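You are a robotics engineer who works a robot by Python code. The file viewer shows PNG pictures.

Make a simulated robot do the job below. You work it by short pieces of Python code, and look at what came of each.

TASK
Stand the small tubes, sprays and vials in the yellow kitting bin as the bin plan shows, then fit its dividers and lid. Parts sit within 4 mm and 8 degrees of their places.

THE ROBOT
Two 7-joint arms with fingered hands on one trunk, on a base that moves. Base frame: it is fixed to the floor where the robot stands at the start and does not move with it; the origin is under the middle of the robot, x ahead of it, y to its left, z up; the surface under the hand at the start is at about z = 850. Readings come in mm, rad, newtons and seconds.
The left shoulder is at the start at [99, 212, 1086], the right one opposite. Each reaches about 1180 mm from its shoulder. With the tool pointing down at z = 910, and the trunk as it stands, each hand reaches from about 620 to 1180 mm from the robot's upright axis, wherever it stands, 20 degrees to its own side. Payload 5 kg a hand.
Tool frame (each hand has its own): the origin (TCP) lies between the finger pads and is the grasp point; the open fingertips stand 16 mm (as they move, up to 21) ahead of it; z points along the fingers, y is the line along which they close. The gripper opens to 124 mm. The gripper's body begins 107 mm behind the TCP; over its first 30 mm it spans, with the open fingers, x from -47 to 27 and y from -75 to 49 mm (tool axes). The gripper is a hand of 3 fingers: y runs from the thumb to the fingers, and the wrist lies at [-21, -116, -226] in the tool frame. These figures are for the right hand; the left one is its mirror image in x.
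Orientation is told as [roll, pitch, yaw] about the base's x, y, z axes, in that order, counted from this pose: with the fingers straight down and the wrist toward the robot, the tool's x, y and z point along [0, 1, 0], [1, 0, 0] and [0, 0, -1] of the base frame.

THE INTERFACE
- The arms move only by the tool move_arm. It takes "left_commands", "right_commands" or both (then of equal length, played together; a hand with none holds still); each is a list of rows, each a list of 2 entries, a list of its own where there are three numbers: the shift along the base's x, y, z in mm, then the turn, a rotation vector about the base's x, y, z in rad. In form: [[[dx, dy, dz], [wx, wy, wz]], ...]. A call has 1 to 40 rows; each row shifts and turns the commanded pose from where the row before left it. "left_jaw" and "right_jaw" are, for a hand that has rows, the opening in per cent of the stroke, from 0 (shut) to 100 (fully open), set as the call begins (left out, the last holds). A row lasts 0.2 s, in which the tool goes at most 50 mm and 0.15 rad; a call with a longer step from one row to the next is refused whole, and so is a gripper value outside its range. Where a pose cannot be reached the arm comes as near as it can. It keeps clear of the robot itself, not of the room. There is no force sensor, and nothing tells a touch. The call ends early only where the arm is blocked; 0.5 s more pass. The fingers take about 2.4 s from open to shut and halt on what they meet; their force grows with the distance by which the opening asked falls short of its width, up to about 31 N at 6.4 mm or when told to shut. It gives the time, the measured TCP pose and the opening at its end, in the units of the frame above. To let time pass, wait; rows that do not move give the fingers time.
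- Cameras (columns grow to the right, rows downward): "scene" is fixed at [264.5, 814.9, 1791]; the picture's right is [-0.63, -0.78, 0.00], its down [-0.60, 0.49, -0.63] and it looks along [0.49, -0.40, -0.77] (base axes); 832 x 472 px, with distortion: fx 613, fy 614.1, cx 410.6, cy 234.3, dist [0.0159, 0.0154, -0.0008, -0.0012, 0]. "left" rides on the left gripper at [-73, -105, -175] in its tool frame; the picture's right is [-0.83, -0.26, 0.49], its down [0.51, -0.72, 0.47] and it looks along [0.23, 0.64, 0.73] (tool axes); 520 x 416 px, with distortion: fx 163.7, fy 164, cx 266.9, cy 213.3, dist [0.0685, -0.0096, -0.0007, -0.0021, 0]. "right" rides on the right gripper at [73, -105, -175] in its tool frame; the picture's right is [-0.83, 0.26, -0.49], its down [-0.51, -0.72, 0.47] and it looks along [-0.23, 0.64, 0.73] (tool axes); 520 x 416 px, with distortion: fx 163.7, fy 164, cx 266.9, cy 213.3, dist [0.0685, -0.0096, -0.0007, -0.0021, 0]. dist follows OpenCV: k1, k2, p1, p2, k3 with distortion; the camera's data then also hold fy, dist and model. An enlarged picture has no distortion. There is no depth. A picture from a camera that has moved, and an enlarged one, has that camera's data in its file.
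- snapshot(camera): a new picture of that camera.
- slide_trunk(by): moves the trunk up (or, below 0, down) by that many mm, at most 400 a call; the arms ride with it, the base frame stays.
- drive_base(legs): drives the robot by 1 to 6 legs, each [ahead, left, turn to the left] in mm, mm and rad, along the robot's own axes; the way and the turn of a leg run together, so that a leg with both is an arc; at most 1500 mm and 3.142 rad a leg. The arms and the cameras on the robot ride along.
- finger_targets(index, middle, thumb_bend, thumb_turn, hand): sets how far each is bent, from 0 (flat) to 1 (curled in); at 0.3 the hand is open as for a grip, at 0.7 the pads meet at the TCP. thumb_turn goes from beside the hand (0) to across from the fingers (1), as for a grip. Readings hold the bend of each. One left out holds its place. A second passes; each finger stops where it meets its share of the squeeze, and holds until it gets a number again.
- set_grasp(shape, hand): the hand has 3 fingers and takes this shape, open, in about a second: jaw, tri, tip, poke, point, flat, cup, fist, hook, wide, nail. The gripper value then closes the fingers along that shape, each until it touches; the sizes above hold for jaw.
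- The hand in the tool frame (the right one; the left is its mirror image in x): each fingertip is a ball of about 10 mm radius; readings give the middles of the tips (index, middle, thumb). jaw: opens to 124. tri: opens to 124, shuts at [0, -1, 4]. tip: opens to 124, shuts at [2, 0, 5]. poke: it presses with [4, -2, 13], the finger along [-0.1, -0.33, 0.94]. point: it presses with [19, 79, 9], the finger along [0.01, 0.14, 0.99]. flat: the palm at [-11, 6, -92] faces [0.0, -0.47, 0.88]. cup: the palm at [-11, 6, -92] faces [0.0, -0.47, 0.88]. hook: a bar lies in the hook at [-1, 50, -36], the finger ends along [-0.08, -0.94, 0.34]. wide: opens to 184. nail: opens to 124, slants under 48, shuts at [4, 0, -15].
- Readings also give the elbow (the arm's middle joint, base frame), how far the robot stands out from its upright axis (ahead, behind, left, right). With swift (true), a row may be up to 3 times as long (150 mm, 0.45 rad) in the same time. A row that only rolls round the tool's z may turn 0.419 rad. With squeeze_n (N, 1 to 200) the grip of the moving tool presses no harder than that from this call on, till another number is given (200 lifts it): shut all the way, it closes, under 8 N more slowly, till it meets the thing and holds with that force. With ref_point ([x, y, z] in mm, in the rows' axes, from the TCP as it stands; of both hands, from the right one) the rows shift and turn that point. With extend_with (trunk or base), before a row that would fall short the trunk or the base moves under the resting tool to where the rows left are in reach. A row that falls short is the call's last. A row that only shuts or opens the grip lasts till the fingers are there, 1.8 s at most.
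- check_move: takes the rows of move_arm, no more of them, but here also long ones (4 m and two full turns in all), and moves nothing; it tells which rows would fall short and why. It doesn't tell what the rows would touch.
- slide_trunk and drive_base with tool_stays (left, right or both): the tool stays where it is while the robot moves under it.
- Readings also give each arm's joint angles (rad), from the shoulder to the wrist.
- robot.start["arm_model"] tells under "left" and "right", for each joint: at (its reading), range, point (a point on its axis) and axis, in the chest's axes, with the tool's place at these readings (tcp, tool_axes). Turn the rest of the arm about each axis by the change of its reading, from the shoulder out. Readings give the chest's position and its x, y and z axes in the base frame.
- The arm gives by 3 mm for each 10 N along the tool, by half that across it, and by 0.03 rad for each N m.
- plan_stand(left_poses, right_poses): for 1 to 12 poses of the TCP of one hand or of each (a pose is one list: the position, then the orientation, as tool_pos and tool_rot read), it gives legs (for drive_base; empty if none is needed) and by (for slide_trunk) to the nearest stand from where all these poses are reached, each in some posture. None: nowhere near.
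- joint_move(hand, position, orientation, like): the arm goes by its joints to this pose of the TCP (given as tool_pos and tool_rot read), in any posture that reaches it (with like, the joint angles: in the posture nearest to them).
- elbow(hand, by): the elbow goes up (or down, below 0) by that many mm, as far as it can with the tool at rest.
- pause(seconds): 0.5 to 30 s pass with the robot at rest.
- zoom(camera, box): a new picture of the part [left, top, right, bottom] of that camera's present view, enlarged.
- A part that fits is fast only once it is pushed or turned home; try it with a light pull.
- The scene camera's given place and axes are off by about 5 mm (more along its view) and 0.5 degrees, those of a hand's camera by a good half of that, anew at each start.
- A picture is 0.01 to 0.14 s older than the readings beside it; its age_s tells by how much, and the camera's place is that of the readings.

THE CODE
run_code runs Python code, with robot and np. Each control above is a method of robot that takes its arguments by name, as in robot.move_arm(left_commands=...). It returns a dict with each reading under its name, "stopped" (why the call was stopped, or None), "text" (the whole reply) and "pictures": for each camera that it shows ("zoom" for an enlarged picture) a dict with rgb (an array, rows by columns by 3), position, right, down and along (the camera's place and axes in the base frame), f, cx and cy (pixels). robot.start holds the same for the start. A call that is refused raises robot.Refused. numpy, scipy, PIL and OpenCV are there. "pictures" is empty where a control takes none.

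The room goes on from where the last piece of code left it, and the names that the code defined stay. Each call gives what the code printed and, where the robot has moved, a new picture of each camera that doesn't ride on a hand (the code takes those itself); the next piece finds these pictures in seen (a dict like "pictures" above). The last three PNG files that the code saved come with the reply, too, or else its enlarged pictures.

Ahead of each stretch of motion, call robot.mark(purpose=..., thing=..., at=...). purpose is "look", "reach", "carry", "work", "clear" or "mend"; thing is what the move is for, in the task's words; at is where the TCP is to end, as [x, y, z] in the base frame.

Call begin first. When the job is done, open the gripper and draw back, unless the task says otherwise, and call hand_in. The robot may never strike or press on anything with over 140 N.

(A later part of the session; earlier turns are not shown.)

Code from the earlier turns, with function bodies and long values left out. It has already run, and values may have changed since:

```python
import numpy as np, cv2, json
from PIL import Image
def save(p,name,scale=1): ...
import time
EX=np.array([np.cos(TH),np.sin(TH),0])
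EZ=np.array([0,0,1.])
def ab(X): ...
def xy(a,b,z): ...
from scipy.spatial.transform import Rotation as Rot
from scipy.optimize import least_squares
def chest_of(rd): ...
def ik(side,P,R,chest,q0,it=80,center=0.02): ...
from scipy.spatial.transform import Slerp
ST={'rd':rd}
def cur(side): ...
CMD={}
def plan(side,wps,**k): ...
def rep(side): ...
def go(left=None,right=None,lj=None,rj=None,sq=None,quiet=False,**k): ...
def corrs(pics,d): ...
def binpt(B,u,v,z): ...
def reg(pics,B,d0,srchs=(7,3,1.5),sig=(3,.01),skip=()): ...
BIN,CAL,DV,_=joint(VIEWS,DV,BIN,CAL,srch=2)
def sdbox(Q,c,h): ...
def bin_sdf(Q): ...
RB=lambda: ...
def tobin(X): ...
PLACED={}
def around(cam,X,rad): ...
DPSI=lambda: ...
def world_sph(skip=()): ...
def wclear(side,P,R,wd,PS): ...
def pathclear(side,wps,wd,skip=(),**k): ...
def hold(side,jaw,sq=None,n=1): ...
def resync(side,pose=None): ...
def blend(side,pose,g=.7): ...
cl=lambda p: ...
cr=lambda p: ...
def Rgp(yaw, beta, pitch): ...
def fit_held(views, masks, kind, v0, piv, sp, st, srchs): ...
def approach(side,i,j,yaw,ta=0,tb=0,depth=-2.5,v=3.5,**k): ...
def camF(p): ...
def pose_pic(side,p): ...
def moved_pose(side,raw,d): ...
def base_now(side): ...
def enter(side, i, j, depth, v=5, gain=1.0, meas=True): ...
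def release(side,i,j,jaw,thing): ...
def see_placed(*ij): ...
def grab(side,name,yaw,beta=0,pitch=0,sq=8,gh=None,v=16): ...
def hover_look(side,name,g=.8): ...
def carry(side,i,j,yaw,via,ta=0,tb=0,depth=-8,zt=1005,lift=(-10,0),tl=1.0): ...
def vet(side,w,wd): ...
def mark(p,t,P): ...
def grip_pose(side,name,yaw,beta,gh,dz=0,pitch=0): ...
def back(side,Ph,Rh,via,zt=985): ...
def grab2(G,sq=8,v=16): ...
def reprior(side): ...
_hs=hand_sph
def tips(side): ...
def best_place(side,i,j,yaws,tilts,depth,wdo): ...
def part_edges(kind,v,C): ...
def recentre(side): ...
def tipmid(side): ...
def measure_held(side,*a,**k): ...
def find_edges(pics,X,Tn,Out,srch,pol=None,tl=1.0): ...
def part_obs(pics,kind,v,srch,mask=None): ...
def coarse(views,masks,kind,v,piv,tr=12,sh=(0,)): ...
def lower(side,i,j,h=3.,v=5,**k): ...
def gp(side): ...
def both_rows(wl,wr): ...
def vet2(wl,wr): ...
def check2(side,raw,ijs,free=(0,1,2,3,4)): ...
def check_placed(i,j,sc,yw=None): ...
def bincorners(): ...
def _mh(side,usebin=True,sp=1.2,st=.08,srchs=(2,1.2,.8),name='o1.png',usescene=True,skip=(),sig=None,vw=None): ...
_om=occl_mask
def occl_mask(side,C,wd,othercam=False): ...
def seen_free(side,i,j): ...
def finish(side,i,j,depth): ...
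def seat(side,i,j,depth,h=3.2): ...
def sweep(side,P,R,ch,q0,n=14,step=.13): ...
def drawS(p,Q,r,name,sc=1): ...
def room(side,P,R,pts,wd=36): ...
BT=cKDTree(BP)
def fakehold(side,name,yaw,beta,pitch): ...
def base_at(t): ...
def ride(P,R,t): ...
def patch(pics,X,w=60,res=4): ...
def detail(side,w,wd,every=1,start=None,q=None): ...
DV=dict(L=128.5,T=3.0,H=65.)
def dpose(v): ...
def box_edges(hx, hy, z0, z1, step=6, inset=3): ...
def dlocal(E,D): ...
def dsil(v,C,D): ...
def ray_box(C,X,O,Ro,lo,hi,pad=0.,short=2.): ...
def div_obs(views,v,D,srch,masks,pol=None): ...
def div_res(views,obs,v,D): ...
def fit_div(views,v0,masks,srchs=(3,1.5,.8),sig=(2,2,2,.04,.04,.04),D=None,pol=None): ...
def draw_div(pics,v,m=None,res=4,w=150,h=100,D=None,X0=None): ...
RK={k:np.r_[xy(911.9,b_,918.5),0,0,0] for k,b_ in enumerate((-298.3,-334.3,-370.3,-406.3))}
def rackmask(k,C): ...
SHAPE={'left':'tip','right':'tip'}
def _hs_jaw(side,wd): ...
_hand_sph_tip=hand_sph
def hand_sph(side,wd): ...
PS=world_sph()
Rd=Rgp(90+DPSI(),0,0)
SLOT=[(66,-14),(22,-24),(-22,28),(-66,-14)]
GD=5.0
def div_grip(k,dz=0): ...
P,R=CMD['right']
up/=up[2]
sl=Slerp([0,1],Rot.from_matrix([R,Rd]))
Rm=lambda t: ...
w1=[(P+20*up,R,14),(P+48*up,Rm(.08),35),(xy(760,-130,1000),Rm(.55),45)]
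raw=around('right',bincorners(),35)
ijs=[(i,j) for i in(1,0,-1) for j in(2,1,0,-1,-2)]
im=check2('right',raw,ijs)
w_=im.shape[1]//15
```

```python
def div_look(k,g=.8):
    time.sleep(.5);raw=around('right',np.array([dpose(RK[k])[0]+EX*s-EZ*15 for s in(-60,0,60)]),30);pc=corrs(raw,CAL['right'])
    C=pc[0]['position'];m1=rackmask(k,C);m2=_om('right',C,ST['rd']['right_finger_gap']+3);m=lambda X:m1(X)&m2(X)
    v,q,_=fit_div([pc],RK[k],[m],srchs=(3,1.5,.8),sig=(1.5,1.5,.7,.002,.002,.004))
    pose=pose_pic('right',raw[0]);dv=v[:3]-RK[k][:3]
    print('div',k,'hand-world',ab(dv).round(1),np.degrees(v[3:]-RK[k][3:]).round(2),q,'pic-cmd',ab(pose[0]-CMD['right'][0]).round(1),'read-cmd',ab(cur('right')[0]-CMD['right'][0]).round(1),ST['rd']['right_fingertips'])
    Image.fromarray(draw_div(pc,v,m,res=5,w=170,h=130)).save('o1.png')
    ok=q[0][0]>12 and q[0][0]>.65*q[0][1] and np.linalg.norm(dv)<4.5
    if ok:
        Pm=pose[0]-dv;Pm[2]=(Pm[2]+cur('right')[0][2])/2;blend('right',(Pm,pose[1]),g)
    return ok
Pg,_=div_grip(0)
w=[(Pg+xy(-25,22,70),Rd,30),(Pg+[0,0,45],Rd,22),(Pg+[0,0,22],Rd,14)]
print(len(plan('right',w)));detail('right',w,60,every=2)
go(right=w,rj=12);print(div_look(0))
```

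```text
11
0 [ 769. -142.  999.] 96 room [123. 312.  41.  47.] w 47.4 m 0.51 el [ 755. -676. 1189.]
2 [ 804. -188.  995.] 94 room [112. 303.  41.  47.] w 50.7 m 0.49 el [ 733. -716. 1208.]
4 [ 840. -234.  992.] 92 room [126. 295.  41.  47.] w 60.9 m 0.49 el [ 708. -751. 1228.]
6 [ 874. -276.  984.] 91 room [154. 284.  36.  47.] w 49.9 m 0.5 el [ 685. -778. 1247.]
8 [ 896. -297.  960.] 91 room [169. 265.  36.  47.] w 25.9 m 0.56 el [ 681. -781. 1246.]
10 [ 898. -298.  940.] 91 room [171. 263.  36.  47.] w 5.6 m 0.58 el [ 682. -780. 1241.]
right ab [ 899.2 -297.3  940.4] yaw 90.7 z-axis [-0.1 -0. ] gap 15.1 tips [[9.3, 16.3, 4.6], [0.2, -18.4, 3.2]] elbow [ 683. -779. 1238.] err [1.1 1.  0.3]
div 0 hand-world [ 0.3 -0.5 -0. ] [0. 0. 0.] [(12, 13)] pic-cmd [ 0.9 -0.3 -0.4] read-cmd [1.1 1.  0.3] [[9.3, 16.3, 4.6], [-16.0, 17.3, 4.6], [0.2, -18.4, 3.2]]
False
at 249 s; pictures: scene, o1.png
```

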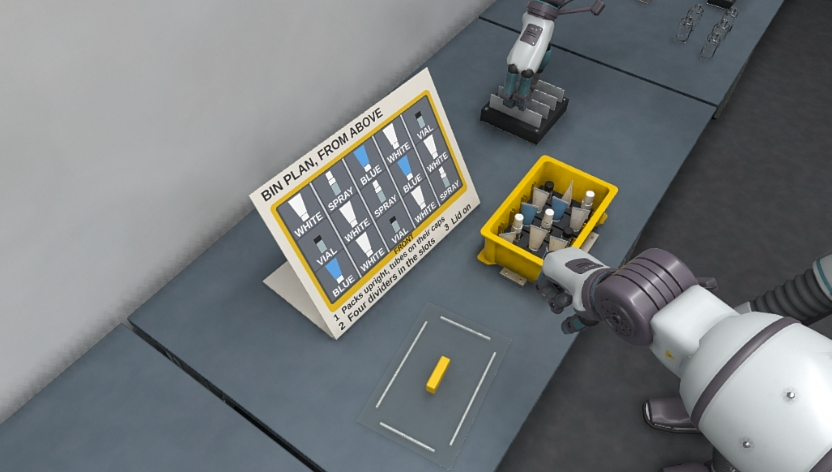

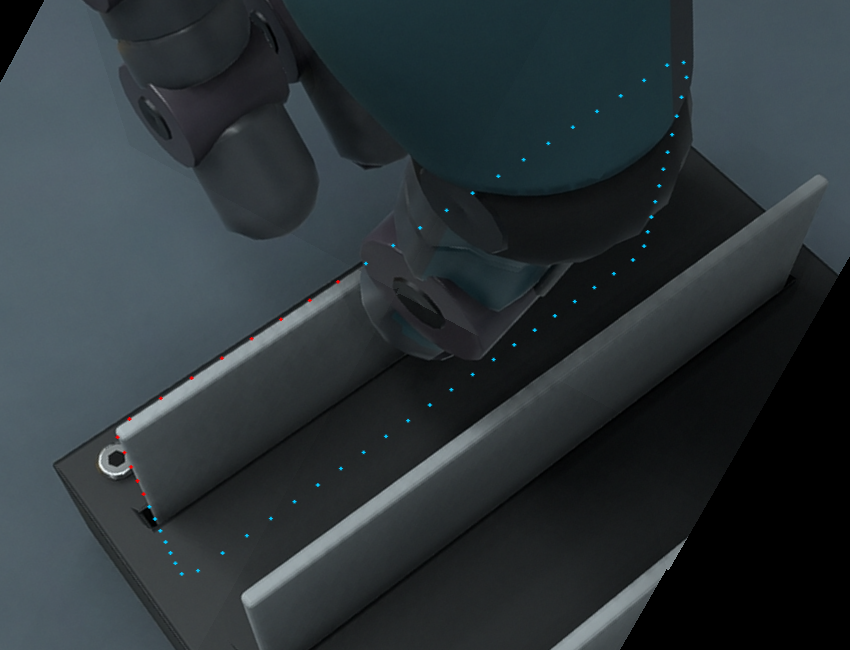

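```python
HD={}
def div_world(pose=None):
    P,R=pose or cur('right');O=P+R@HD['O'];Ro=R@HD['R'];return np.r_[O,Rot.from_matrix(RB().T@Ro).as_rotvec()]
def div_set(v,pose):
    O,Ro=dpose(v);HD.update(O=pose[1].T@(O-pose[0]),R=pose[1].T@Ro,pose=pose,v=v)
SEATED={}
def div_mask(C,inrack=None):
    m1=_om('right',C,6);ish=np.linalg.norm(C-cur('right')[0])<260
    def m(X):
        ok=m1(X)
        if inrack is not None: ok&=rackmask(inrack,C)(X)
        for v in SEATED.values(): ok&=~ray_box(C,X,*dpose(v),[-64.3,-1.5,-65],[64.3,1.5,0],pad=1.)
        return ok
    return m
def div_grab(k,sq=10):
    Pg,_=div_grip(k);go(right=[(Pg,Rd,12)])
    ST['rd']=robot.move_arm(right_commands=[[[0,0,0],[0,0,0]]],right_jaw=0.,squeeze_n=sq);rep('right');print(ST['rd']['right_fingertips'])
    time.sleep(.6);X=np.array([dpose(RK[k])[0]+EX*s-EZ*15 for s in(-60,0,60)])
    raw=around('right',X,30);pose=pose_pic('right',raw[0])
    vs=[corrs(raw,CAL['right']),corrs(around('scene',X,30),CAL['scene'])];ms=[div_mask(p[0]['position'],k) for p in vs]
    v,q,_=fit_div(vs[1:],RK[k],ms[1:],srchs=(2,1,.8),sig=(.7,.7,.3,.015,.003,.006))
    v1,q1,_=fit_div(vs[:1],v,ms[:1],srchs=(3,1.5,.8),sig=(1.5,1.5,.7,.002,.002,.004))
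    print('moved',ab(v[:3]-RK[k][:3]).round(1),np.degrees(v[3:]).round(2),q,'hand view',ab(v1[:3]-v[:3]).round(1),q1)
    div_set(v1,pose);HD['k']=k;print('in hand',HD['O'].round(1),np.degrees(Rot.from_matrix(Rd.T@RB()@HD['R'].T).as_rotvec()).round(2))
    Image.fromarray(np.hstack([draw_div(p,x,m,res=4,w=160,h=120) for p,x,m in zip(vs,(v1,v),ms)])).save('o1.png')
div_grab(0)
```

```text
right ab [ 897.8 -298.5  918.9] yaw 90.7 z-axis [-0.1 -0. ] gap 15.8 tips [[8.1, 16.6, 4.7], [-0.4, -19.2, 3.2]] elbow [ 684. -775. 1235.] err [-0.3 -0.2  0.8]
right ab [ 898.  -298.6  918.8] yaw 90.6 z-axis [ 0.  -0.1] gap 2.3 tips [[9.1, 8.0, 3.8], [0.3, -11.0, 3.1]] elbow [ 684. -775. 1235.] err [-0.1 -0.3  0.7]
[[9.1, 8.0, 3.8], [-15.9, 8.1, 4.6], [0.3, -11.0, 3.1]]
moved [ 0.6 -1.4  0. ] [-0.03  0.2  -0.16] [(21, 24)] hand view [0.4 1.3 0.1] [(12, 15)]
in hand [-13.9   0.1   0.9] [-0.02 -0.2  -0.34]
at 252 s; pictures: scene, o1.png
```

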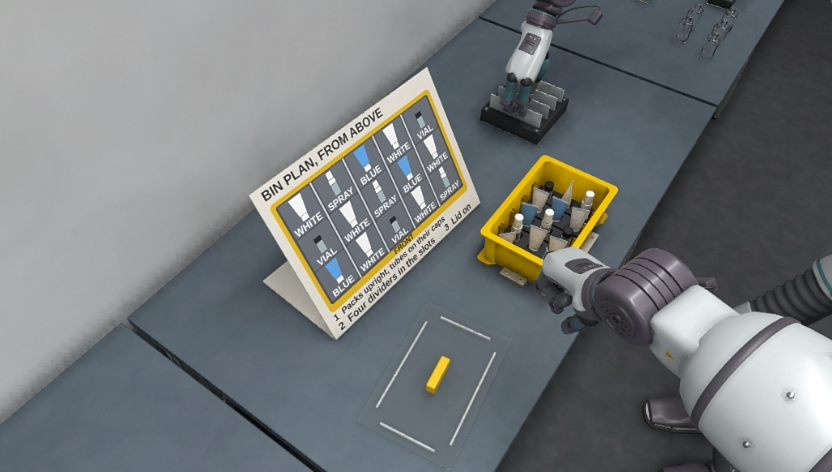

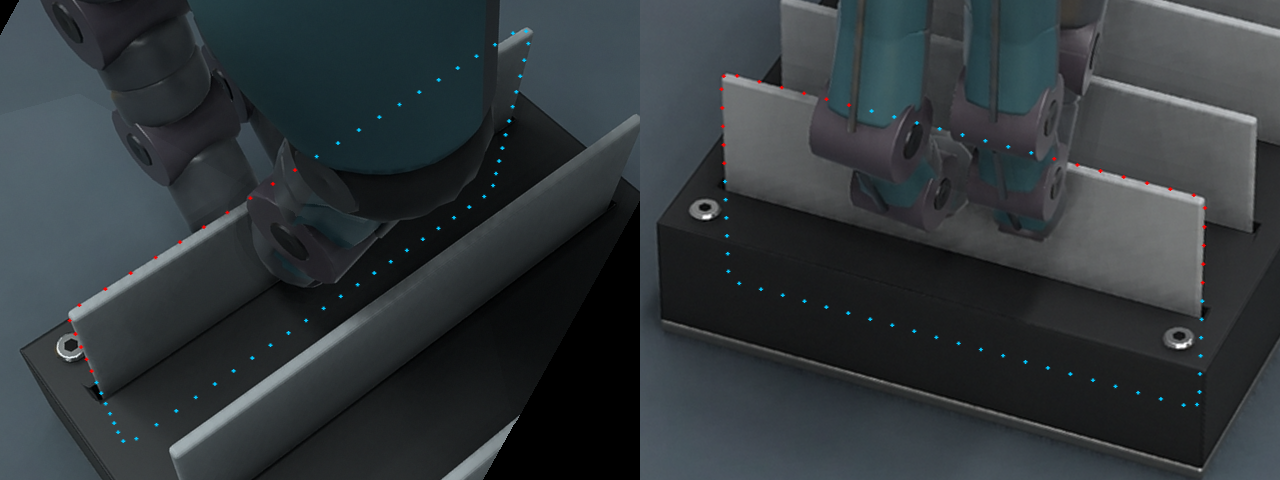

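```python
def div_measure(usebin=True,sig=(1,1,1,.05,.02,.02),srchs=(3,1.5,.8),name='o1.png',left=True,inrack=None,pre=None):
    time.sleep(.6);v=div_world();O,Ro=dpose(v);X=np.array([O+Ro[:,0]*s-Ro[:,2]*t for s in(-64,0,64) for t in(0,65)])
    raw=around('right',np.vstack([X,bincorners()]) if usebin else X,25);d=CAL['right'].copy();pose=pose_pic('right',raw[0])
    if usebin:
        d2,o,e=reg(raw,BIN,d,srchs=(3,1.5,1),sig=(1,.003),skip=list(PLACED));p2=moved_pose('right',raw[0],d2)
        print('reg',len(o),round(e,2),'shift',ab(p2[0]-pose[0]).round(1),'true-cmd',ab(p2[0]-CMD['right'][0]).round(1))
        if len(o)>20 and e<.15:d=d2;pose=p2
    v=div_world(pose);vs=[corrs(raw,d),corrs(around('scene',X,20),CAL['scene'])]
    if left:
        r2=around('left',np.vstack([X,bincorners()]),25);d2,o,e=reg(r2,BIN,CAL['left'],srchs=(3,1.5,1),sig=(1,.003),skip=list(PLACED))
        if len(o)>20 and e<.15:vs.append(corrs(r2,d2))
    ms=[div_mask(p[0]['position'],inrack) for p in vs]
    # turn about the pinch, not the top centre
    v2,q,obs=fit_div(vs,v,ms,srchs=srchs,sig=sig);div_set(v2,pose);HD.update(vs=vs,ms=ms,obs=obs)
    O,Ro=dpose(v2);c=tobin(np.array([O+Ro[:,0]*s*DV['L']/2-Ro[:,2]*DV['H'] for s in(-1,1)]))
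    print('moved',ab(v2[:3]-v[:3]).round(1),np.degrees(v2[3:]-v[3:]).round(1),q,'| top',tobin(O)[0].round(1),'rot',np.degrees(v2[3:]).round(2),'corners',c.round(1).tolist())
    print('in hand',HD['O'].round(1),'tips',ST['rd']['right_fingertips'])
    Image.fromarray(np.hstack([draw_div(p,v2,m,res=3.6,w=160,h=130) for p,m in zip(vs,ms)])).save(name)
    return v2
P,R=CMD['right']
mark('carry','divider',binpt(BIN,SLOT[0][1],SLOT[0][0],936))
go(right=[(P+[0,0,14],R,8),(P+[0,0,40],R,14),(P+[0,0,62],R,18)])
v=div_measure(usebin=True,sig=(1,1.5,1,.08,.03,.03),srchs=(6,3,1.5,.8))
```

```text
right ab [ 898.1 -298.5  980.3] yaw 90.6 z-axis [ 0.1 -0.1] gap 1.7 tips [[8.8, 8.5, 3.9], [-0.6, -10.1, 2.6]] elbow [ 680. -785. 1248.] err [ 0.  -0.2  0.2]
reg 54 0.02 shift [-1.3 -0.5  0.1] true-cmd [-0.5 -0.4 -0. ]
moved [ 0.1 -1.2  0.7] [-0.5  1.2 -2. ] [(29, 34), (56, 57), (51, 55)] | top [ 209.3 -247.2  979.8] rot [-0.52  1.33 -2.15] corners [[143.6, -245.4, 916.3], [272.0, -250.2, 913.4]]
in hand [-13.9  -1.1   0.2] tips [[8.8, 8.5, 3.9], [-15.9, 8.1, 4.6], [-0.6, -10.1, 2.6]]
at 253 s; pictures: scene, o1.png
```

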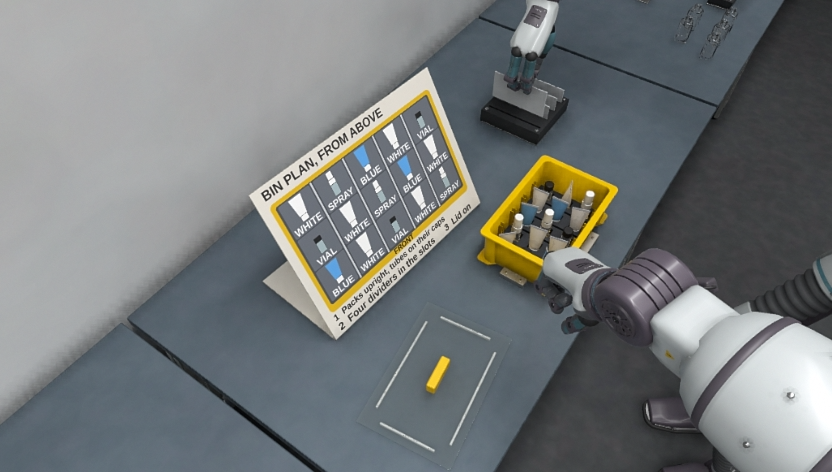

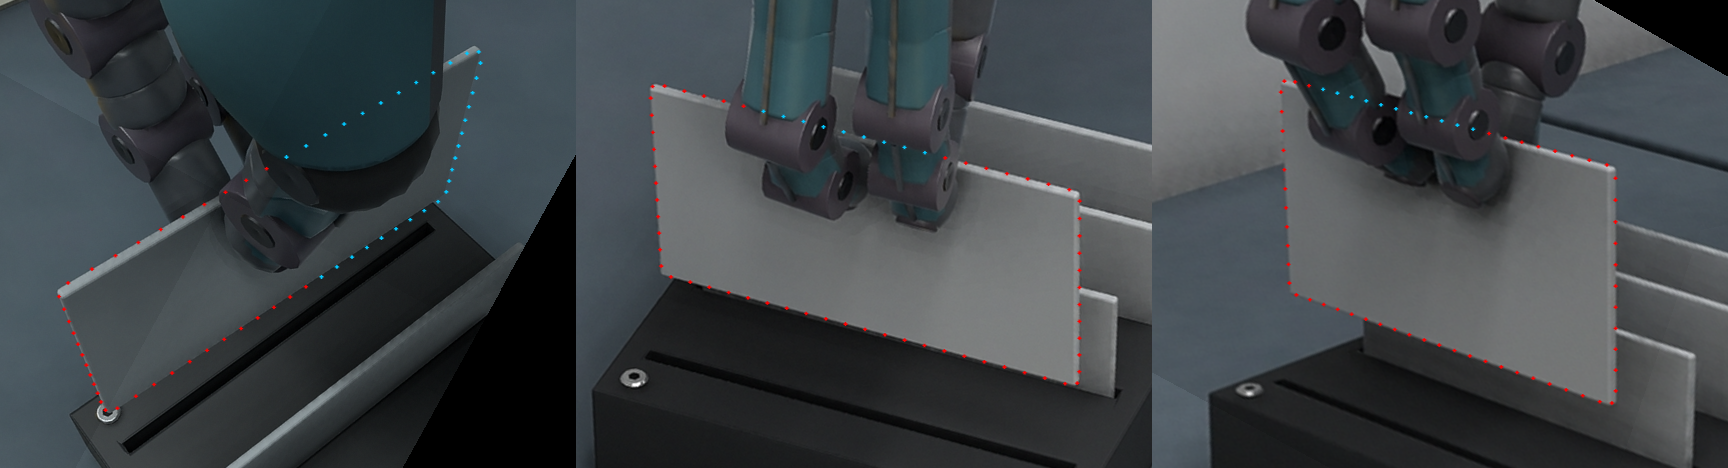

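```python
vs,ms=HD['vs'],HD['ms'];x=np.r_[HD['v'],DV['L'],DV['H']+1];x[2]+=.7;x0=x.copy()
for s in(2.5,1.5,.8):
    D=dict(L=x[6],H=x[7],T=3.)
    obs=div_obs(vs,x[:6],D,s,ms,'o' if s>2 else None)
    f=lambda x:np.r_[np.concatenate(div_res(vs,obs,x[:6],dict(L=x[6],H=x[7],T=3.)))/.3,(x-x0)/[2,2,2,.05,.05,.05,2,3]]
    x=least_squares(f,x,loss='cauchy',x_scale=[1,1,1,.02,.02,.02,1,1]).x
    r=div_res(vs,obs,x[:6],dict(L=x[6],H=x[7],T=3.));print(tobin(x[:3])[0].round(1),np.degrees(x[3:6]).round(2),x[6:].round(2),[(int((np.abs(a)<.4).sum()),len(a)) for a in r])
Image.fromarray(np.hstack([draw_div(p,x[:6],m,res=3.6,w=160,h=130,D=dict(L=x[6],H=x[7],T=3.)) for p,m in zip(vs,ms)])).save('o1.png')
```

```text
[ 209.2 -247.1  979.9] [-0.48  1.28 -2.06] [128.35  65.03] [(28, 33), (43, 57), (52, 54)]
[ 209.3 -247.2  979.8] [-0.49  1.32 -2.12] [128.43  64.95] [(29, 33), (55, 57), (51, 54)]
[ 209.3 -247.2  979.9] [-0.51  1.3  -2.1 ] [128.4   64.96] [(31, 32), (56, 57), (51, 55)]
at 253 s; pictures: o1.png
```

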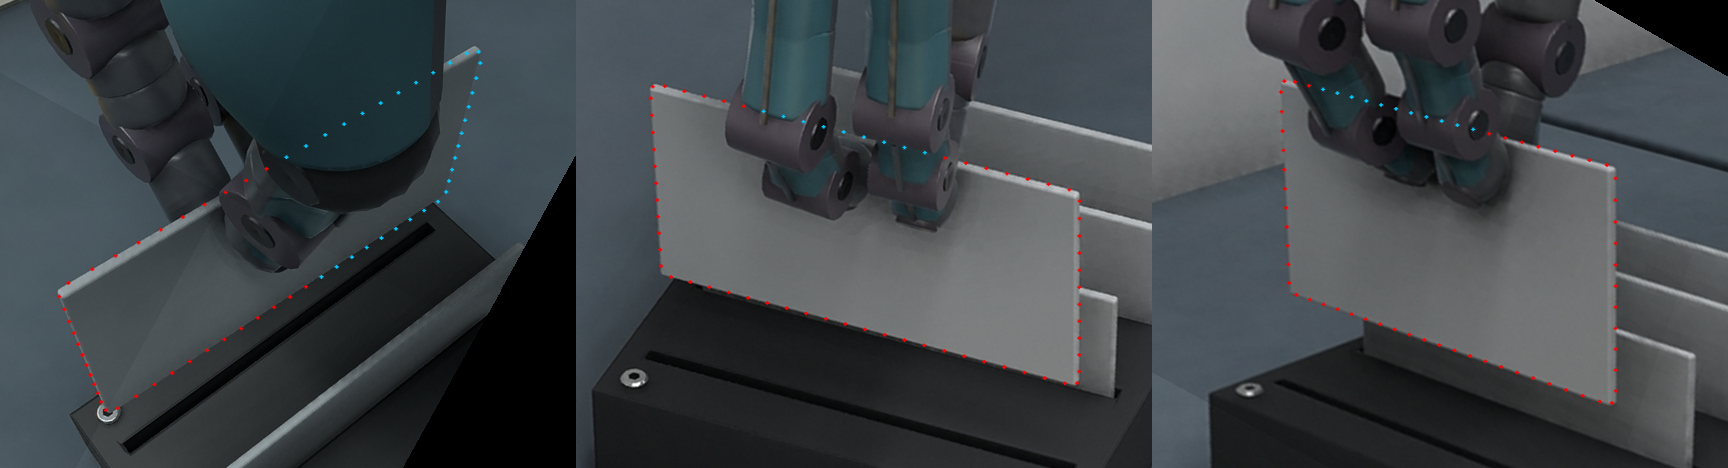

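```python
DV.update(L=128.4,H=65.);div_set(x[:6],HD['pose'])
O,Ro=dpose(x[:6])
Image.fromarray(draw_div(vs[0],x[:6],ms[0],res=10,w=90,h=80,X0=O-Ro[:,0]*40-Ro[:,2]*20)).save('o1.png')
```

```text
at 253 s; pictures: o1.png
```

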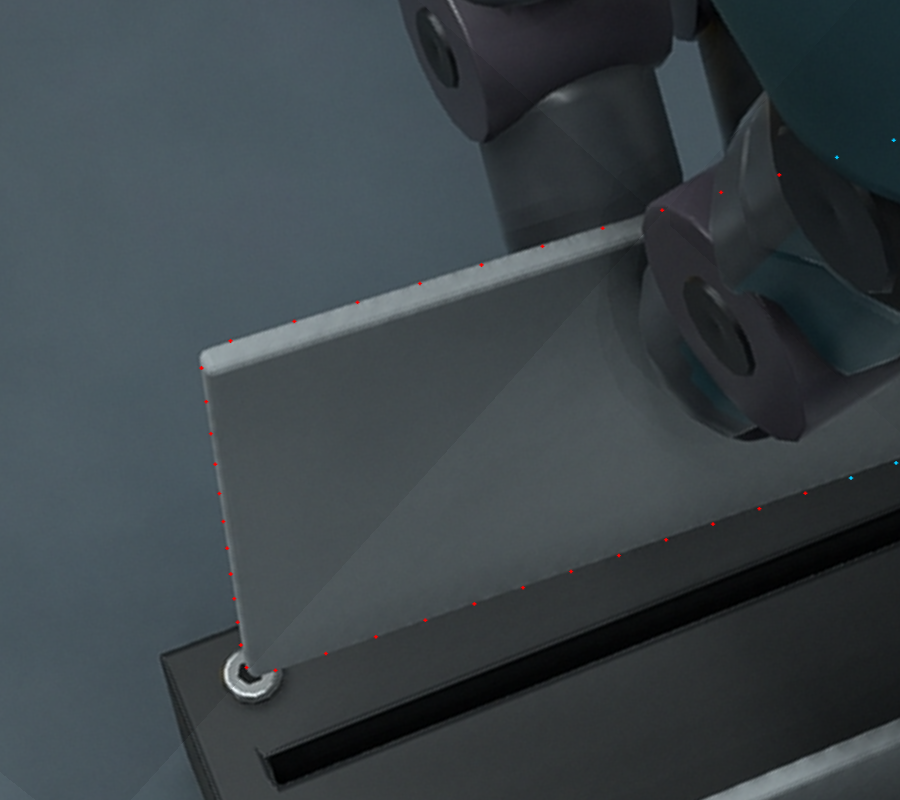

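```python
def div_tool(vb,zbot,du=0.,dv=0.):
    Ro=RB();R=Ro@HD['R'].T;return binpt(BIN,du,vb+dv,zbot+DV['H'])-R@HD['O'],R
def div_carry(vb,zh=929.,lift=False):
    P,R=CMD['right'];Ph,Rh=div_tool(vb,zh);sl=Slerp([0,1],Rot.from_matrix([R,Rh]));Rm=lambda t:sl(t).as_matrix();w=[];zt=1022
    if lift:w=[(P+[0,0,14],R,8),(P+[0,0,42],R,16),(P+[0,0,72],R,30)];P=w[-1][0]
    d=Ph-P;d[2]=0;n=np.linalg.norm(d)
    w+=[(np.r_[(P+d*45/n)[:2],zt],Rm(.2),36),(np.r_[(Ph-d*12/n)[:2],zt+2],Rh,46),(np.r_[Ph[:2],zt-10],Rh,22),(Ph,Rh,12)]
    return w
def div_pathclear(w):
    rows=plan('right',w);P,R=CMD['right'];PS=world_sph();m=[]
    G=np.array([[x,0,z] for x in np.linspace(-64.2,64.2,27) for z in(-65,-55,-45,-30)])
    for dp,dr in rows:
        mm=1e9
        for s in range(3):
            P=P+np.array(dp)/3;R=Rot.from_rotvec(np.array(dr)/3).as_matrix()@R;W=P+(HD['O']+G@HD['R'].T)@R.T;Q=tobin(W)
            c=min(bin_sdf(Q).min(),(np.linalg.norm(Q[:,None]-PS[None,:,:3],axis=2)-PS[None,:,3]).min(),BT.query(W)[0].min())-1.5
            for j,v in RK.items():
                if j>HD['k']:c=min(c,sdbox((W-dpose(v)[0])@dpose(v)[1],np.array([0,0,-32.5]),np.array([64.2,1.5,32.5])).min()-1.5)
            mm=min(mm,c)
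        m.append(round(float(mm),1))
    return m
w=div_carry(66);print(div_pathclear(w));detail('right',w,4,every=3)
if min(div_pathclear(w))>4:
    go(right=w);v=div_measure()
```

```text
[32.6, 50.1, 59.3, 28.4, 24.5, 24.5, 24.6, 24.8, 23.0, 14.3, 3.9, 3.1]
0 [ 891. -288.  992.] 91 room [177. 270.  40.  47.] w 57.8 m 0.53 el [ 683. -781. 1248.]
3 [ 827. -194. 1023.] 91 room [129. 334.  41.  47.] w 82.4 m 0.39 el [ 722. -734. 1219.]
6 [ 749.  -81. 1023.] 92 room [145. 385.  29.  49.] w 76.7 m 0.32 el [ 774. -634. 1173.]
9 [ 687.    9. 1013.] 93 room [200. 358.  29.  49.] w 74.6 m 0.32 el [ 800. -531. 1143.]
11 [685.  12. 994.] 93 room [193. 361.  29.  49.] w 56.7 m 0.33 el [ 797. -530. 1135.]
at 253 s; pictures: none, as the robot has not moved
```

```python
go(right=w);v=div_measure()
```

```text
right ab [685.6  11.1 994.2] yaw 92.9 z-axis [1.4 0.6] gap 1.7 tips [[8.8, 8.5, 3.9], [-0.6, -10.1, 2.6]] elbow [ 801. -531. 1150.] err [ 0.4 -0.8  0.3]
reg 40 0.01 shift [-0.4 -0.2  0.2] true-cmd [-0.2 -0.1 -0.6]
moved [-0.   0.3  0.8] [-0.8 -0.4  0.2] [(30, 35), (46, 50), (40, 48)] | top [ -0.2  66.3 994.2] rot [-0.71 -0.3   0.32] corners [[-64.1, 65.1, 928.9], [64.3, 65.8, 929.5]]
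in hand [-13.9  -0.7  -0.6] tips [[8.8, 8.5, 3.9], [-15.9, 8.1, 4.6], [-0.6, -10.1, 2.6]]
at 256 s; pictures: scene, o1.png
```

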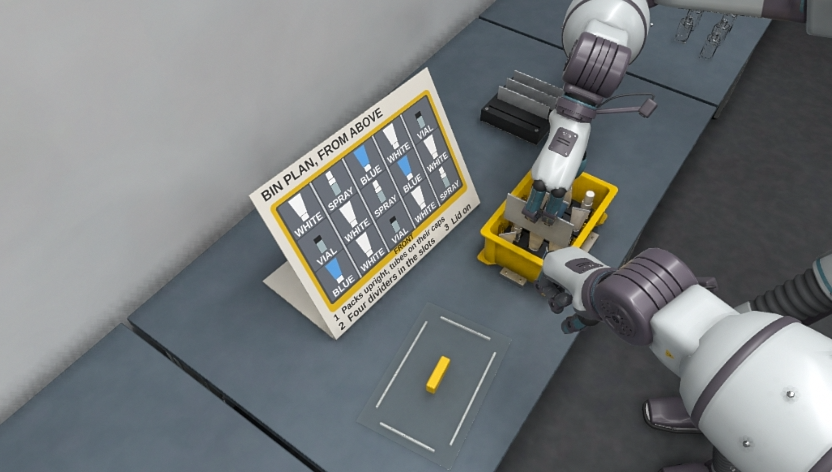

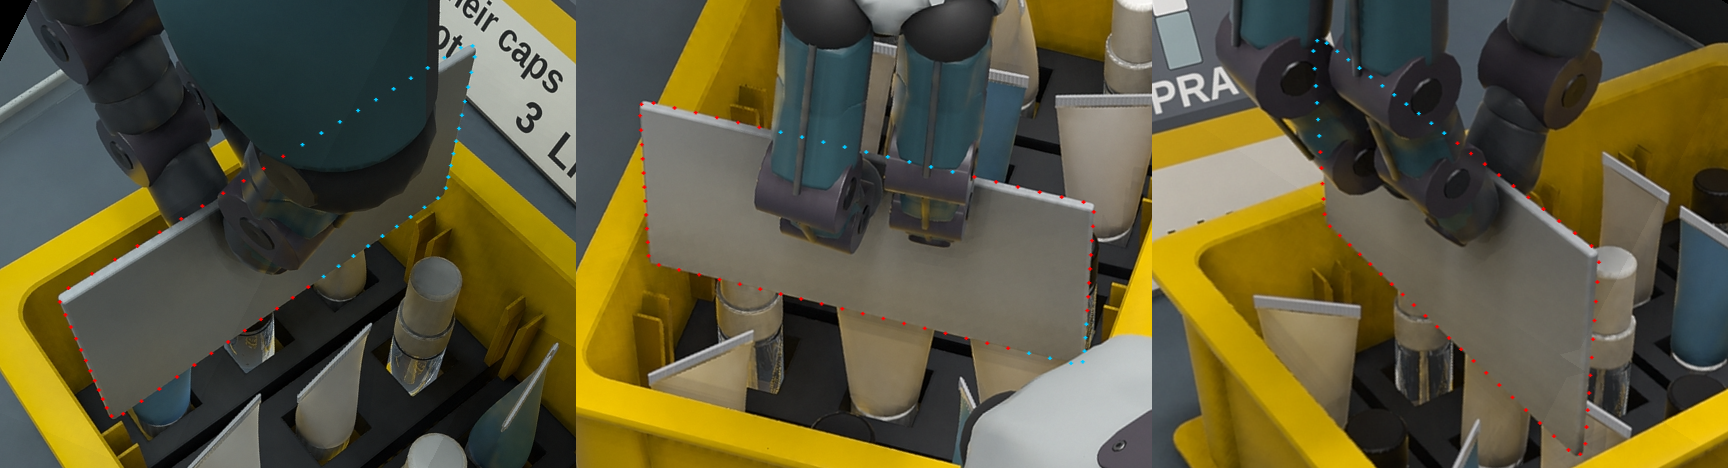

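```python
def div_down(vb,zb,g=.75,v=7,first=None):
    resync('right',HD['pose']);P,R=CMD['right'];v0=HD['v'];O,Ro=dpose(v0)
    R2=Rot.from_rotvec(g*Rot.from_matrix(RB()@Ro.T).as_rotvec()).as_matrix()@R
    Bl=HD['O']-DV['H']*HD['R'][:,2];B=tobin(P+R@Bl)[0];uv=B[:2]+g*(np.array([0,vb])-B[:2]);w=[]
    for z,vv in ([(first,9)] if first else [])+[(zb,v)]: w.append((binpt(BIN,*uv,z)-R2@Bl,R2,vv))
    return w
go(right=div_down(66,895,first=914,v=6));v=div_measure(sig=(1,1,1,.03,.015,.015),srchs=(2.5,1.2,.8))
```

```text
right ab [685.3  11.7 960.9] yaw 92.5 z-axis [1.  1.1] gap 1.7 tips [[8.8, 8.5, 3.9], [-0.6, -10.1, 2.6]] elbow [ 793. -538. 1132.] err [ 0.1 -0.   1.7]
reg 37 0.01 shift [-0.4  0.2 -0.6] true-cmd [0.6 0.6 0.7]
moved [ 0.1 -0.3 -0.4] [ 0.1  0.3 -0.3] [(33, 34), (30, 40), (24, 32)] | top [  0.7  66.3 960.2] rot [-0.22  0.28 -0.49] corners [[-63.8, 66.6, 895.5], [64.6, 65.5, 894.9]]
in hand [-14.   -1.   -0.1] tips [[8.8, 8.5, 3.9], [-15.9, 8.1, 4.6], [-0.6, -10.1, 2.6]]
at 258 s; pictures: scene, o1.png
```

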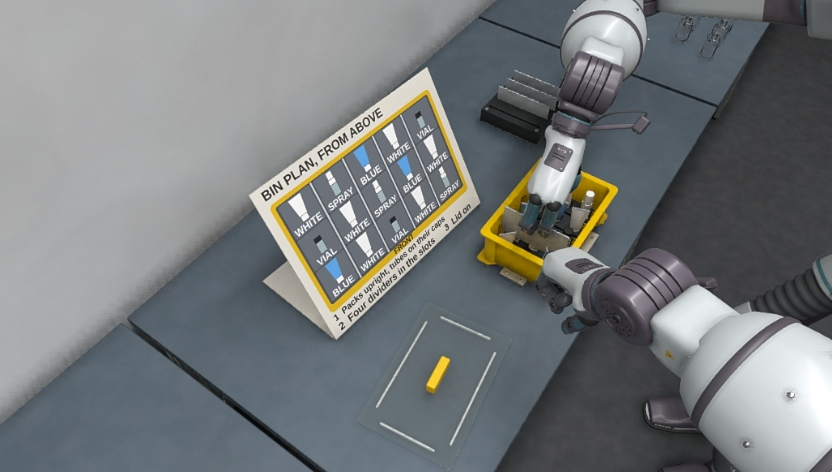

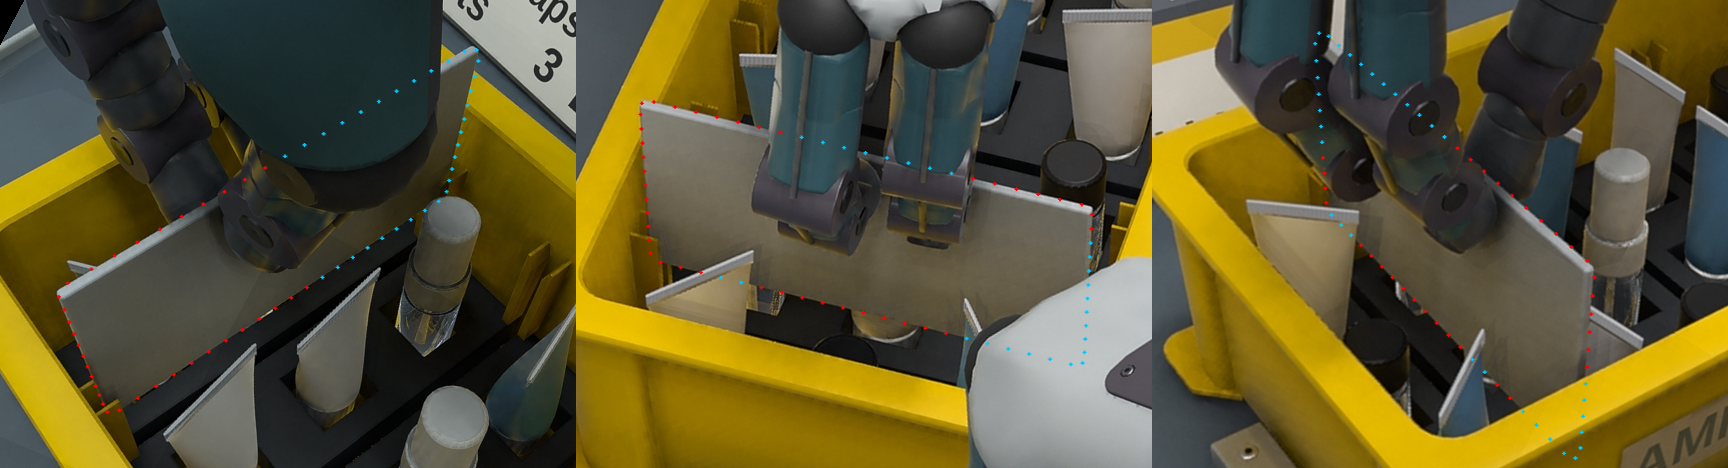

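```python
def div_low(vb,wd=13,mg=2.):
    PS=world_sph();z=890.
    while z>860:
        P,R=div_tool(vb,z-.5)
        if min(wclear('right',P,R,x,PS) for x in(3,8,wd))<mg:break
        z-=.5
    return z
def div_seat_fit(vb,name='o2.png'):
    v0=np.r_[binpt(BIN,0,vb,918.4),0,0,0];X=np.array([binpt(BIN,u,vb,z) for u in(-64,0,64) for z in(870,940)])
    vs=[corrs(around('scene',X,20),CAL['scene'])]
    for s in('right','left'):
        r2=around(s,np.vstack([X,bincorners()]),25);d2,o,e=reg(r2,BIN,CAL[s],srchs=(3,1.5,1),sig=(1,.003),skip=list(PLACED));vs.append(corrs(r2,d2))
    ms=[]
    for p in vs:
        C=p[0]['position'];m0=div_mask(C);ms.append(lambda X,m0=m0:m0(X)&(X[:,2]>910))
    v,q,_=fit_div(vs,v0,ms,srchs=(3,1.5,.8),sig=(1,1,3,.003,.03,.01))
    print('seat',vb,tobin(v[:3])[0].round(1),np.degrees(v[3:]).round(2),q)
    Image.fromarray(np.hstack([draw_div(p,v,m,res=3.6,w=160,h=130) for p,m in zip(vs,ms)])).save(name);return v,q
zb=div_low(66);print(zb)
go(right=div_down(66,zb,v=8))
mark('clear','divider',CMD['right'][0]+[0,0,50]);hold('right',11);time.sleep(.6)
v,q=div_seat_fit(66)
```

```text
870.5
right ab [686.9  10.2 936.7] yaw 92.9 z-axis [1. 1.] gap 1.8 tips [[8.8, 8.5, 3.9], [-0.6, -10.1, 2.6]] elbow [ 789. -542. 1119.] err [ 1.6 -1.8  1.6]
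right ab [686.9  10.2 937. ] yaw 92.9 z-axis [1. 1.] gap 14.3 tips [[9.0, 16.0, 3.4], [0.4, -17.0, 3.5]] elbow [ 789. -542. 1119.] err [ 1.6 -1.8  1.9]
seat 66 [  0.4  66.2 918.3] [0.   0.04 0.26] [(10, 11), (9, 9), (6, 6)]
at 260 s; pictures: scene, o2.png
```

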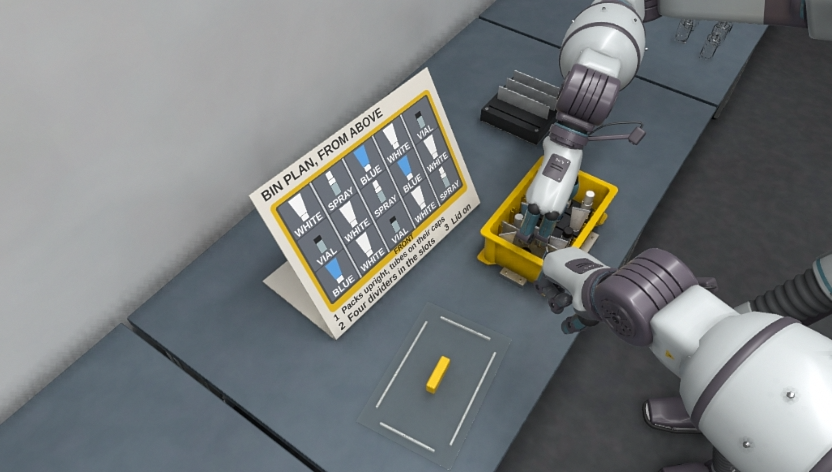

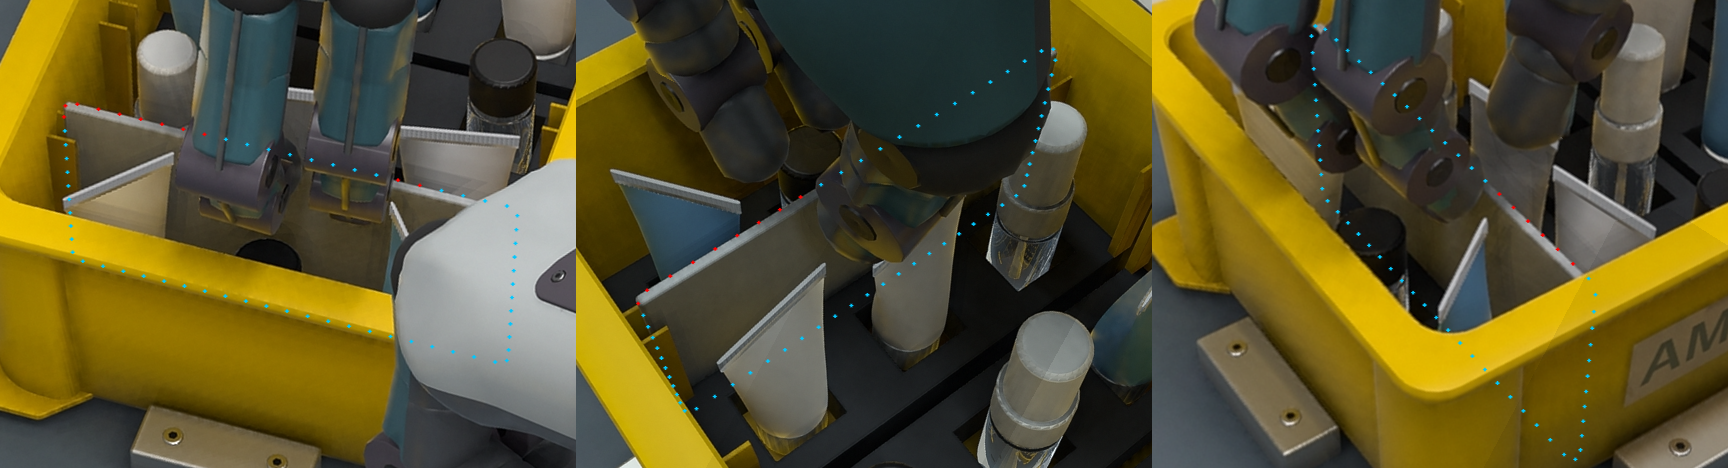

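```python
SEATED[66]=v;GD=5.8
def div_reach(k):
    # still there?
    X=np.array([dpose(RK[k])[0]+EX*s-EZ*15 for s in(-60,0,60)]);sc=corrs(around('scene',X,30),CAL['scene'])
    for j in list(RK):
        if j<k:RK.pop(j)
    v,q,_=fit_div([sc],RK[k],[div_mask(sc[0]['position'],k)],srchs=(2,1,.8),sig=(.7,.7,.3,.015,.003,.006));print('rack',k,ab(v[:3]-RK[k][:3]).round(1),q)
    Pg,_=div_grip(k);P,R=CMD['right'];d=Pg-P;d[2]=0;n=np.linalg.norm(d)
    w=[(P+[0,0,16],R,14),(np.r_[(P+d*25/n)[:2],972],R,36),(np.r_[(Pg-d*25/n)[:2],972],Rd,48),(Pg+[0,0,36],Rd,30),(Pg+[0,0,16],Rd,18),(Pg,Rd,10)]
    c=pathclear('right',w,15);print(c);assert min(c[1:-5])>4
    mark('reach','divider',Pg);go(right=w)
def div_pinch(k,sq=10):
    time.sleep(.4);X=np.array([dpose(RK[k])[0]+EX*s-EZ*15 for s in(-60,0,60)])
    raw=around('right',X,30);pose=pose_pic('right',raw[0]);pc=corrs(raw,CAL['right']);m=div_mask(pc[0]['position'],k)
    v1,q1,_=fit_div([pc],RK[k],[m],srchs=(3,1.5,.8),sig=(1.5,1.5,.7,.002,.002,.004))
    o=pose[1].T@(v1[:3]-pose[0]);zr=(cur('right')[0][2]+pose[0][2])/2-918.4
    print('before pinch: top in hand',o.round(1),q1,'tcp over top',round(zr,1))
    if abs(o[1]+.8)>2.5 or zr>1.2 or q1[0][0]<7:
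        Image.fromarray(draw_div(pc,v1,m,res=4,w=160,h=120)).save('o1.png');return False
    ST['rd']=robot.move_arm(right_commands=[[[0,0,0],[0,0,0]]],right_jaw=0.,squeeze_n=sq);rep('right');print(ST['rd']['right_fingertips'])
    div_set(v1,pose);HD['k']=k;HD['O'][1]=-1.;return ST['rd']['right_finger_gap']<5
div_reach(1);ok=div_pinch(1);print(ok)
if ok:
    w=div_carry(22,lift=True);print(div_pathclear(w))
    save(robot.zoom(camera='scene',box=[460,40,600,150])['pictures']['zoom'],'o1.png')
```

```text
rack 1 [ 0.1 -0.3  0.1] [(27, 27)]
[3.6, 12.6, 29.3, 31.8, 25.5, 25.2, 25.0, 27.1, 43.1, 37.4, 28.6, 11.7, -2.5, -13.0, -17.7]
right ab [ 888.4 -334.5  917.6] yaw 90.6 z-axis [-0.2  0.2] gap 15.6 tips [[9.0, 16.0, 3.4], [-0.2, -17.9, 3.0]] elbow [ 664. -801. 1257.] err [-0.1 -0.2  0.3]
before pinch: top in hand [-24.6  -0.   -1.2] [(13, 13)] tcp over top -0.9
right ab [ 888.4 -334.4  918. ] yaw 90.6 z-axis [-0.1  0.3] gap 0.0 tips [[7.6, 8.8, 4.8], [0.3, -11.1, 2.7]] elbow [ 664. -801. 1257.] err [-0.1 -0.1  0.7]
[[7.6, 8.8, 4.8], [-15.4, 9.3, 4.6], [0.3, -11.1, 2.7]]
True
[3.1, 8.4, 17.9, 31.7, 32.8, 40.1, 64.0, 81.9, 48.5, 26.1, 25.4, 25.8, 26.1, 22.9, 13.4, 3.8, 3.1]
at 265 s; pictures: scene, o1.png
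```

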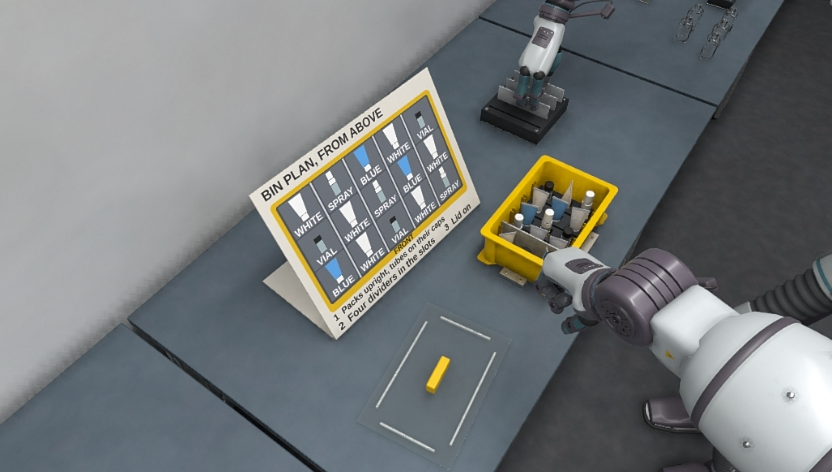

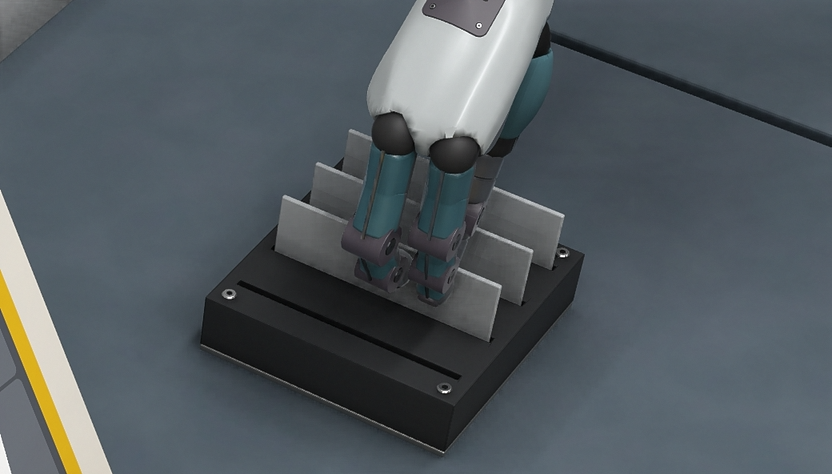

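```python
def div_prior(ry,rz):
    P,R=CMD['right'];Ro=RB()@Rot.from_rotvec(np.radians([0,ry,rz])).as_matrix();G=np.array([0,-1.,4.]);gl=HD['R'].T@(G-HD['O'])
    HD['R']=R.T@Ro;HD['O']=G-HD['R']@gl
w=div_carry(22,zh=938,lift=True)[:3]
div_prior(1.2,-1.8);w=div_carry(22,zh=938,lift=True)
mark('carry','divider',binpt(BIN,SLOT[1][1],SLOT[1][0],936));go(right=w)
v=div_measure(sig=(1,1.5,1,.06,.03,.03),srchs=(5,3,1.5,.8))
```

```text
right ab [ 673.   -29.6 1002.2] yaw 92.4 z-axis [1.  0.3] gap 0.0 tips [[8.6, 8.9, 5.6], [0.6, -9.9, 2.6]] elbow [ 790. -570. 1156.] err [-1.9  2.1  0.3]
reg 43 0.02 shift [0.2 0.4 0.3] true-cmd [-1.   2.5 -0.1]
moved [ 0.2 -0.4  1.4] [-2.9 -1.5 -2.1] [(31, 45), (39, 58), (29, 51)] | top [  -0.8   24.2 1004.3] rot [-2.61 -1.45 -1.98] corners [[-63.3, 23.4, 937.7], [65.0, 19.0, 941.1]]
in hand [-24.9  -2.2  -2. ] tips [[8.6, 8.9, 5.6], [-15.6, 7.1, 4.3], [0.6, -9.9, 2.6]]
at 269 s; pictures: scene, o1.png
```

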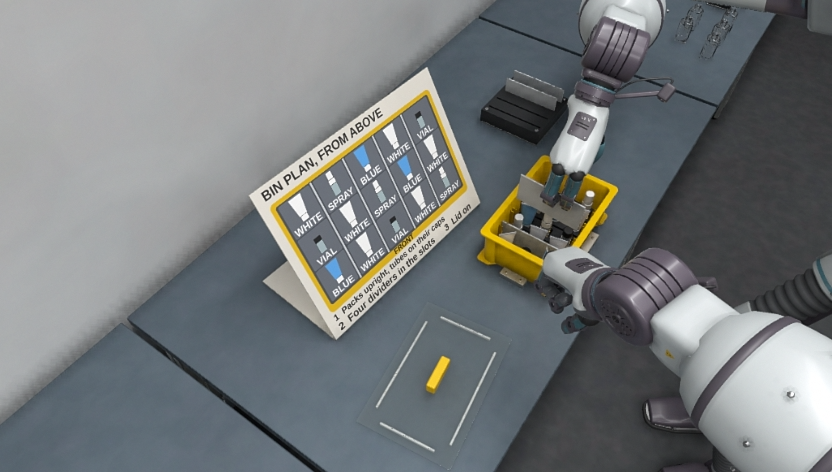

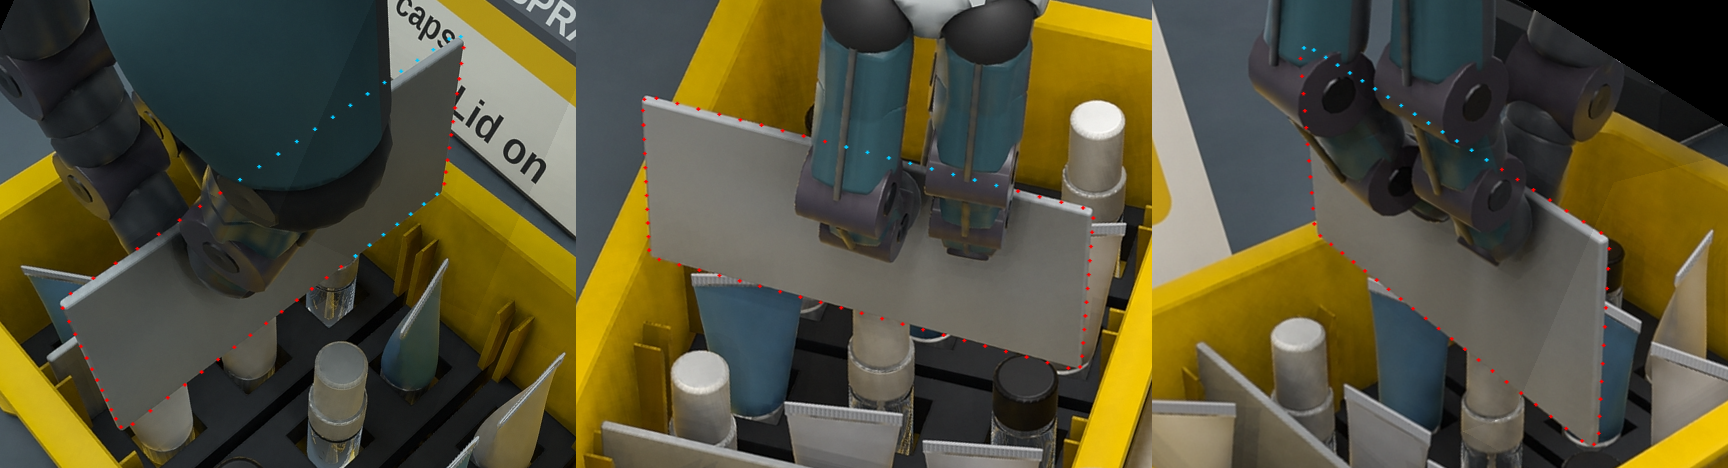

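```python
v=div_measure(sig=(1.5,1.5,1.5,.06,.03,.03),srchs=(2.5,1.5,.8))
go(right=div_down(22,915,g=1.,v=9));v=div_measure(sig=(1,1,1,.03,.015,.015),srchs=(2.5,1.2,.8))
```

```text
reg 43 0.02 shift [0.2 0.4 0.3] true-cmd [-1.   2.5 -0.1]
moved [ 0.  -0.  -0.1] [ 0.  -0.  -0.1] [(31, 45), (34, 58), (29, 51)] | top [  -0.7   24.1 1004.2] rot [-2.58 -1.45 -2.04] corners [[-63.3, 23.4, 937.6], [65.0, 18.9, 941.0]]
in hand [-24.9  -2.2  -1.9] tips [[8.6, 8.9, 5.6], [-15.6, 7.1, 4.3], [0.6, -9.9, 2.6]]
right ab [675.1 -33.1 979.1] yaw 94.5 z-axis [-0.5  2.8] gap 0.0 tips [[8.6, 8.9, 5.6], [0.6, -9.9, 2.6]] elbow [ 784. -593. 1146.] err [ 0.6 -1.   0.8]
reg 43 0.02 shift [-0.3  0.7  0.9] true-cmd [ 0.1 -2.   0.2]
moved [-0.   0.2 -0.1] [-0.3  0.4 -0.1] [(40, 49), (50, 57), (40, 48)] | top [  0.   20.2 980.1] rot [-0.4   0.28  0.11] corners [[-64.5, 19.7, 915.4], [63.9, 19.9, 914.8]]
in hand [-24.9  -2.   -1.8] tips [[8.6, 8.9, 5.6], [-15.6, 7.1, 4.3], [0.6, -9.9, 2.6]]
at 270 s; pictures: scene, o1.png
```

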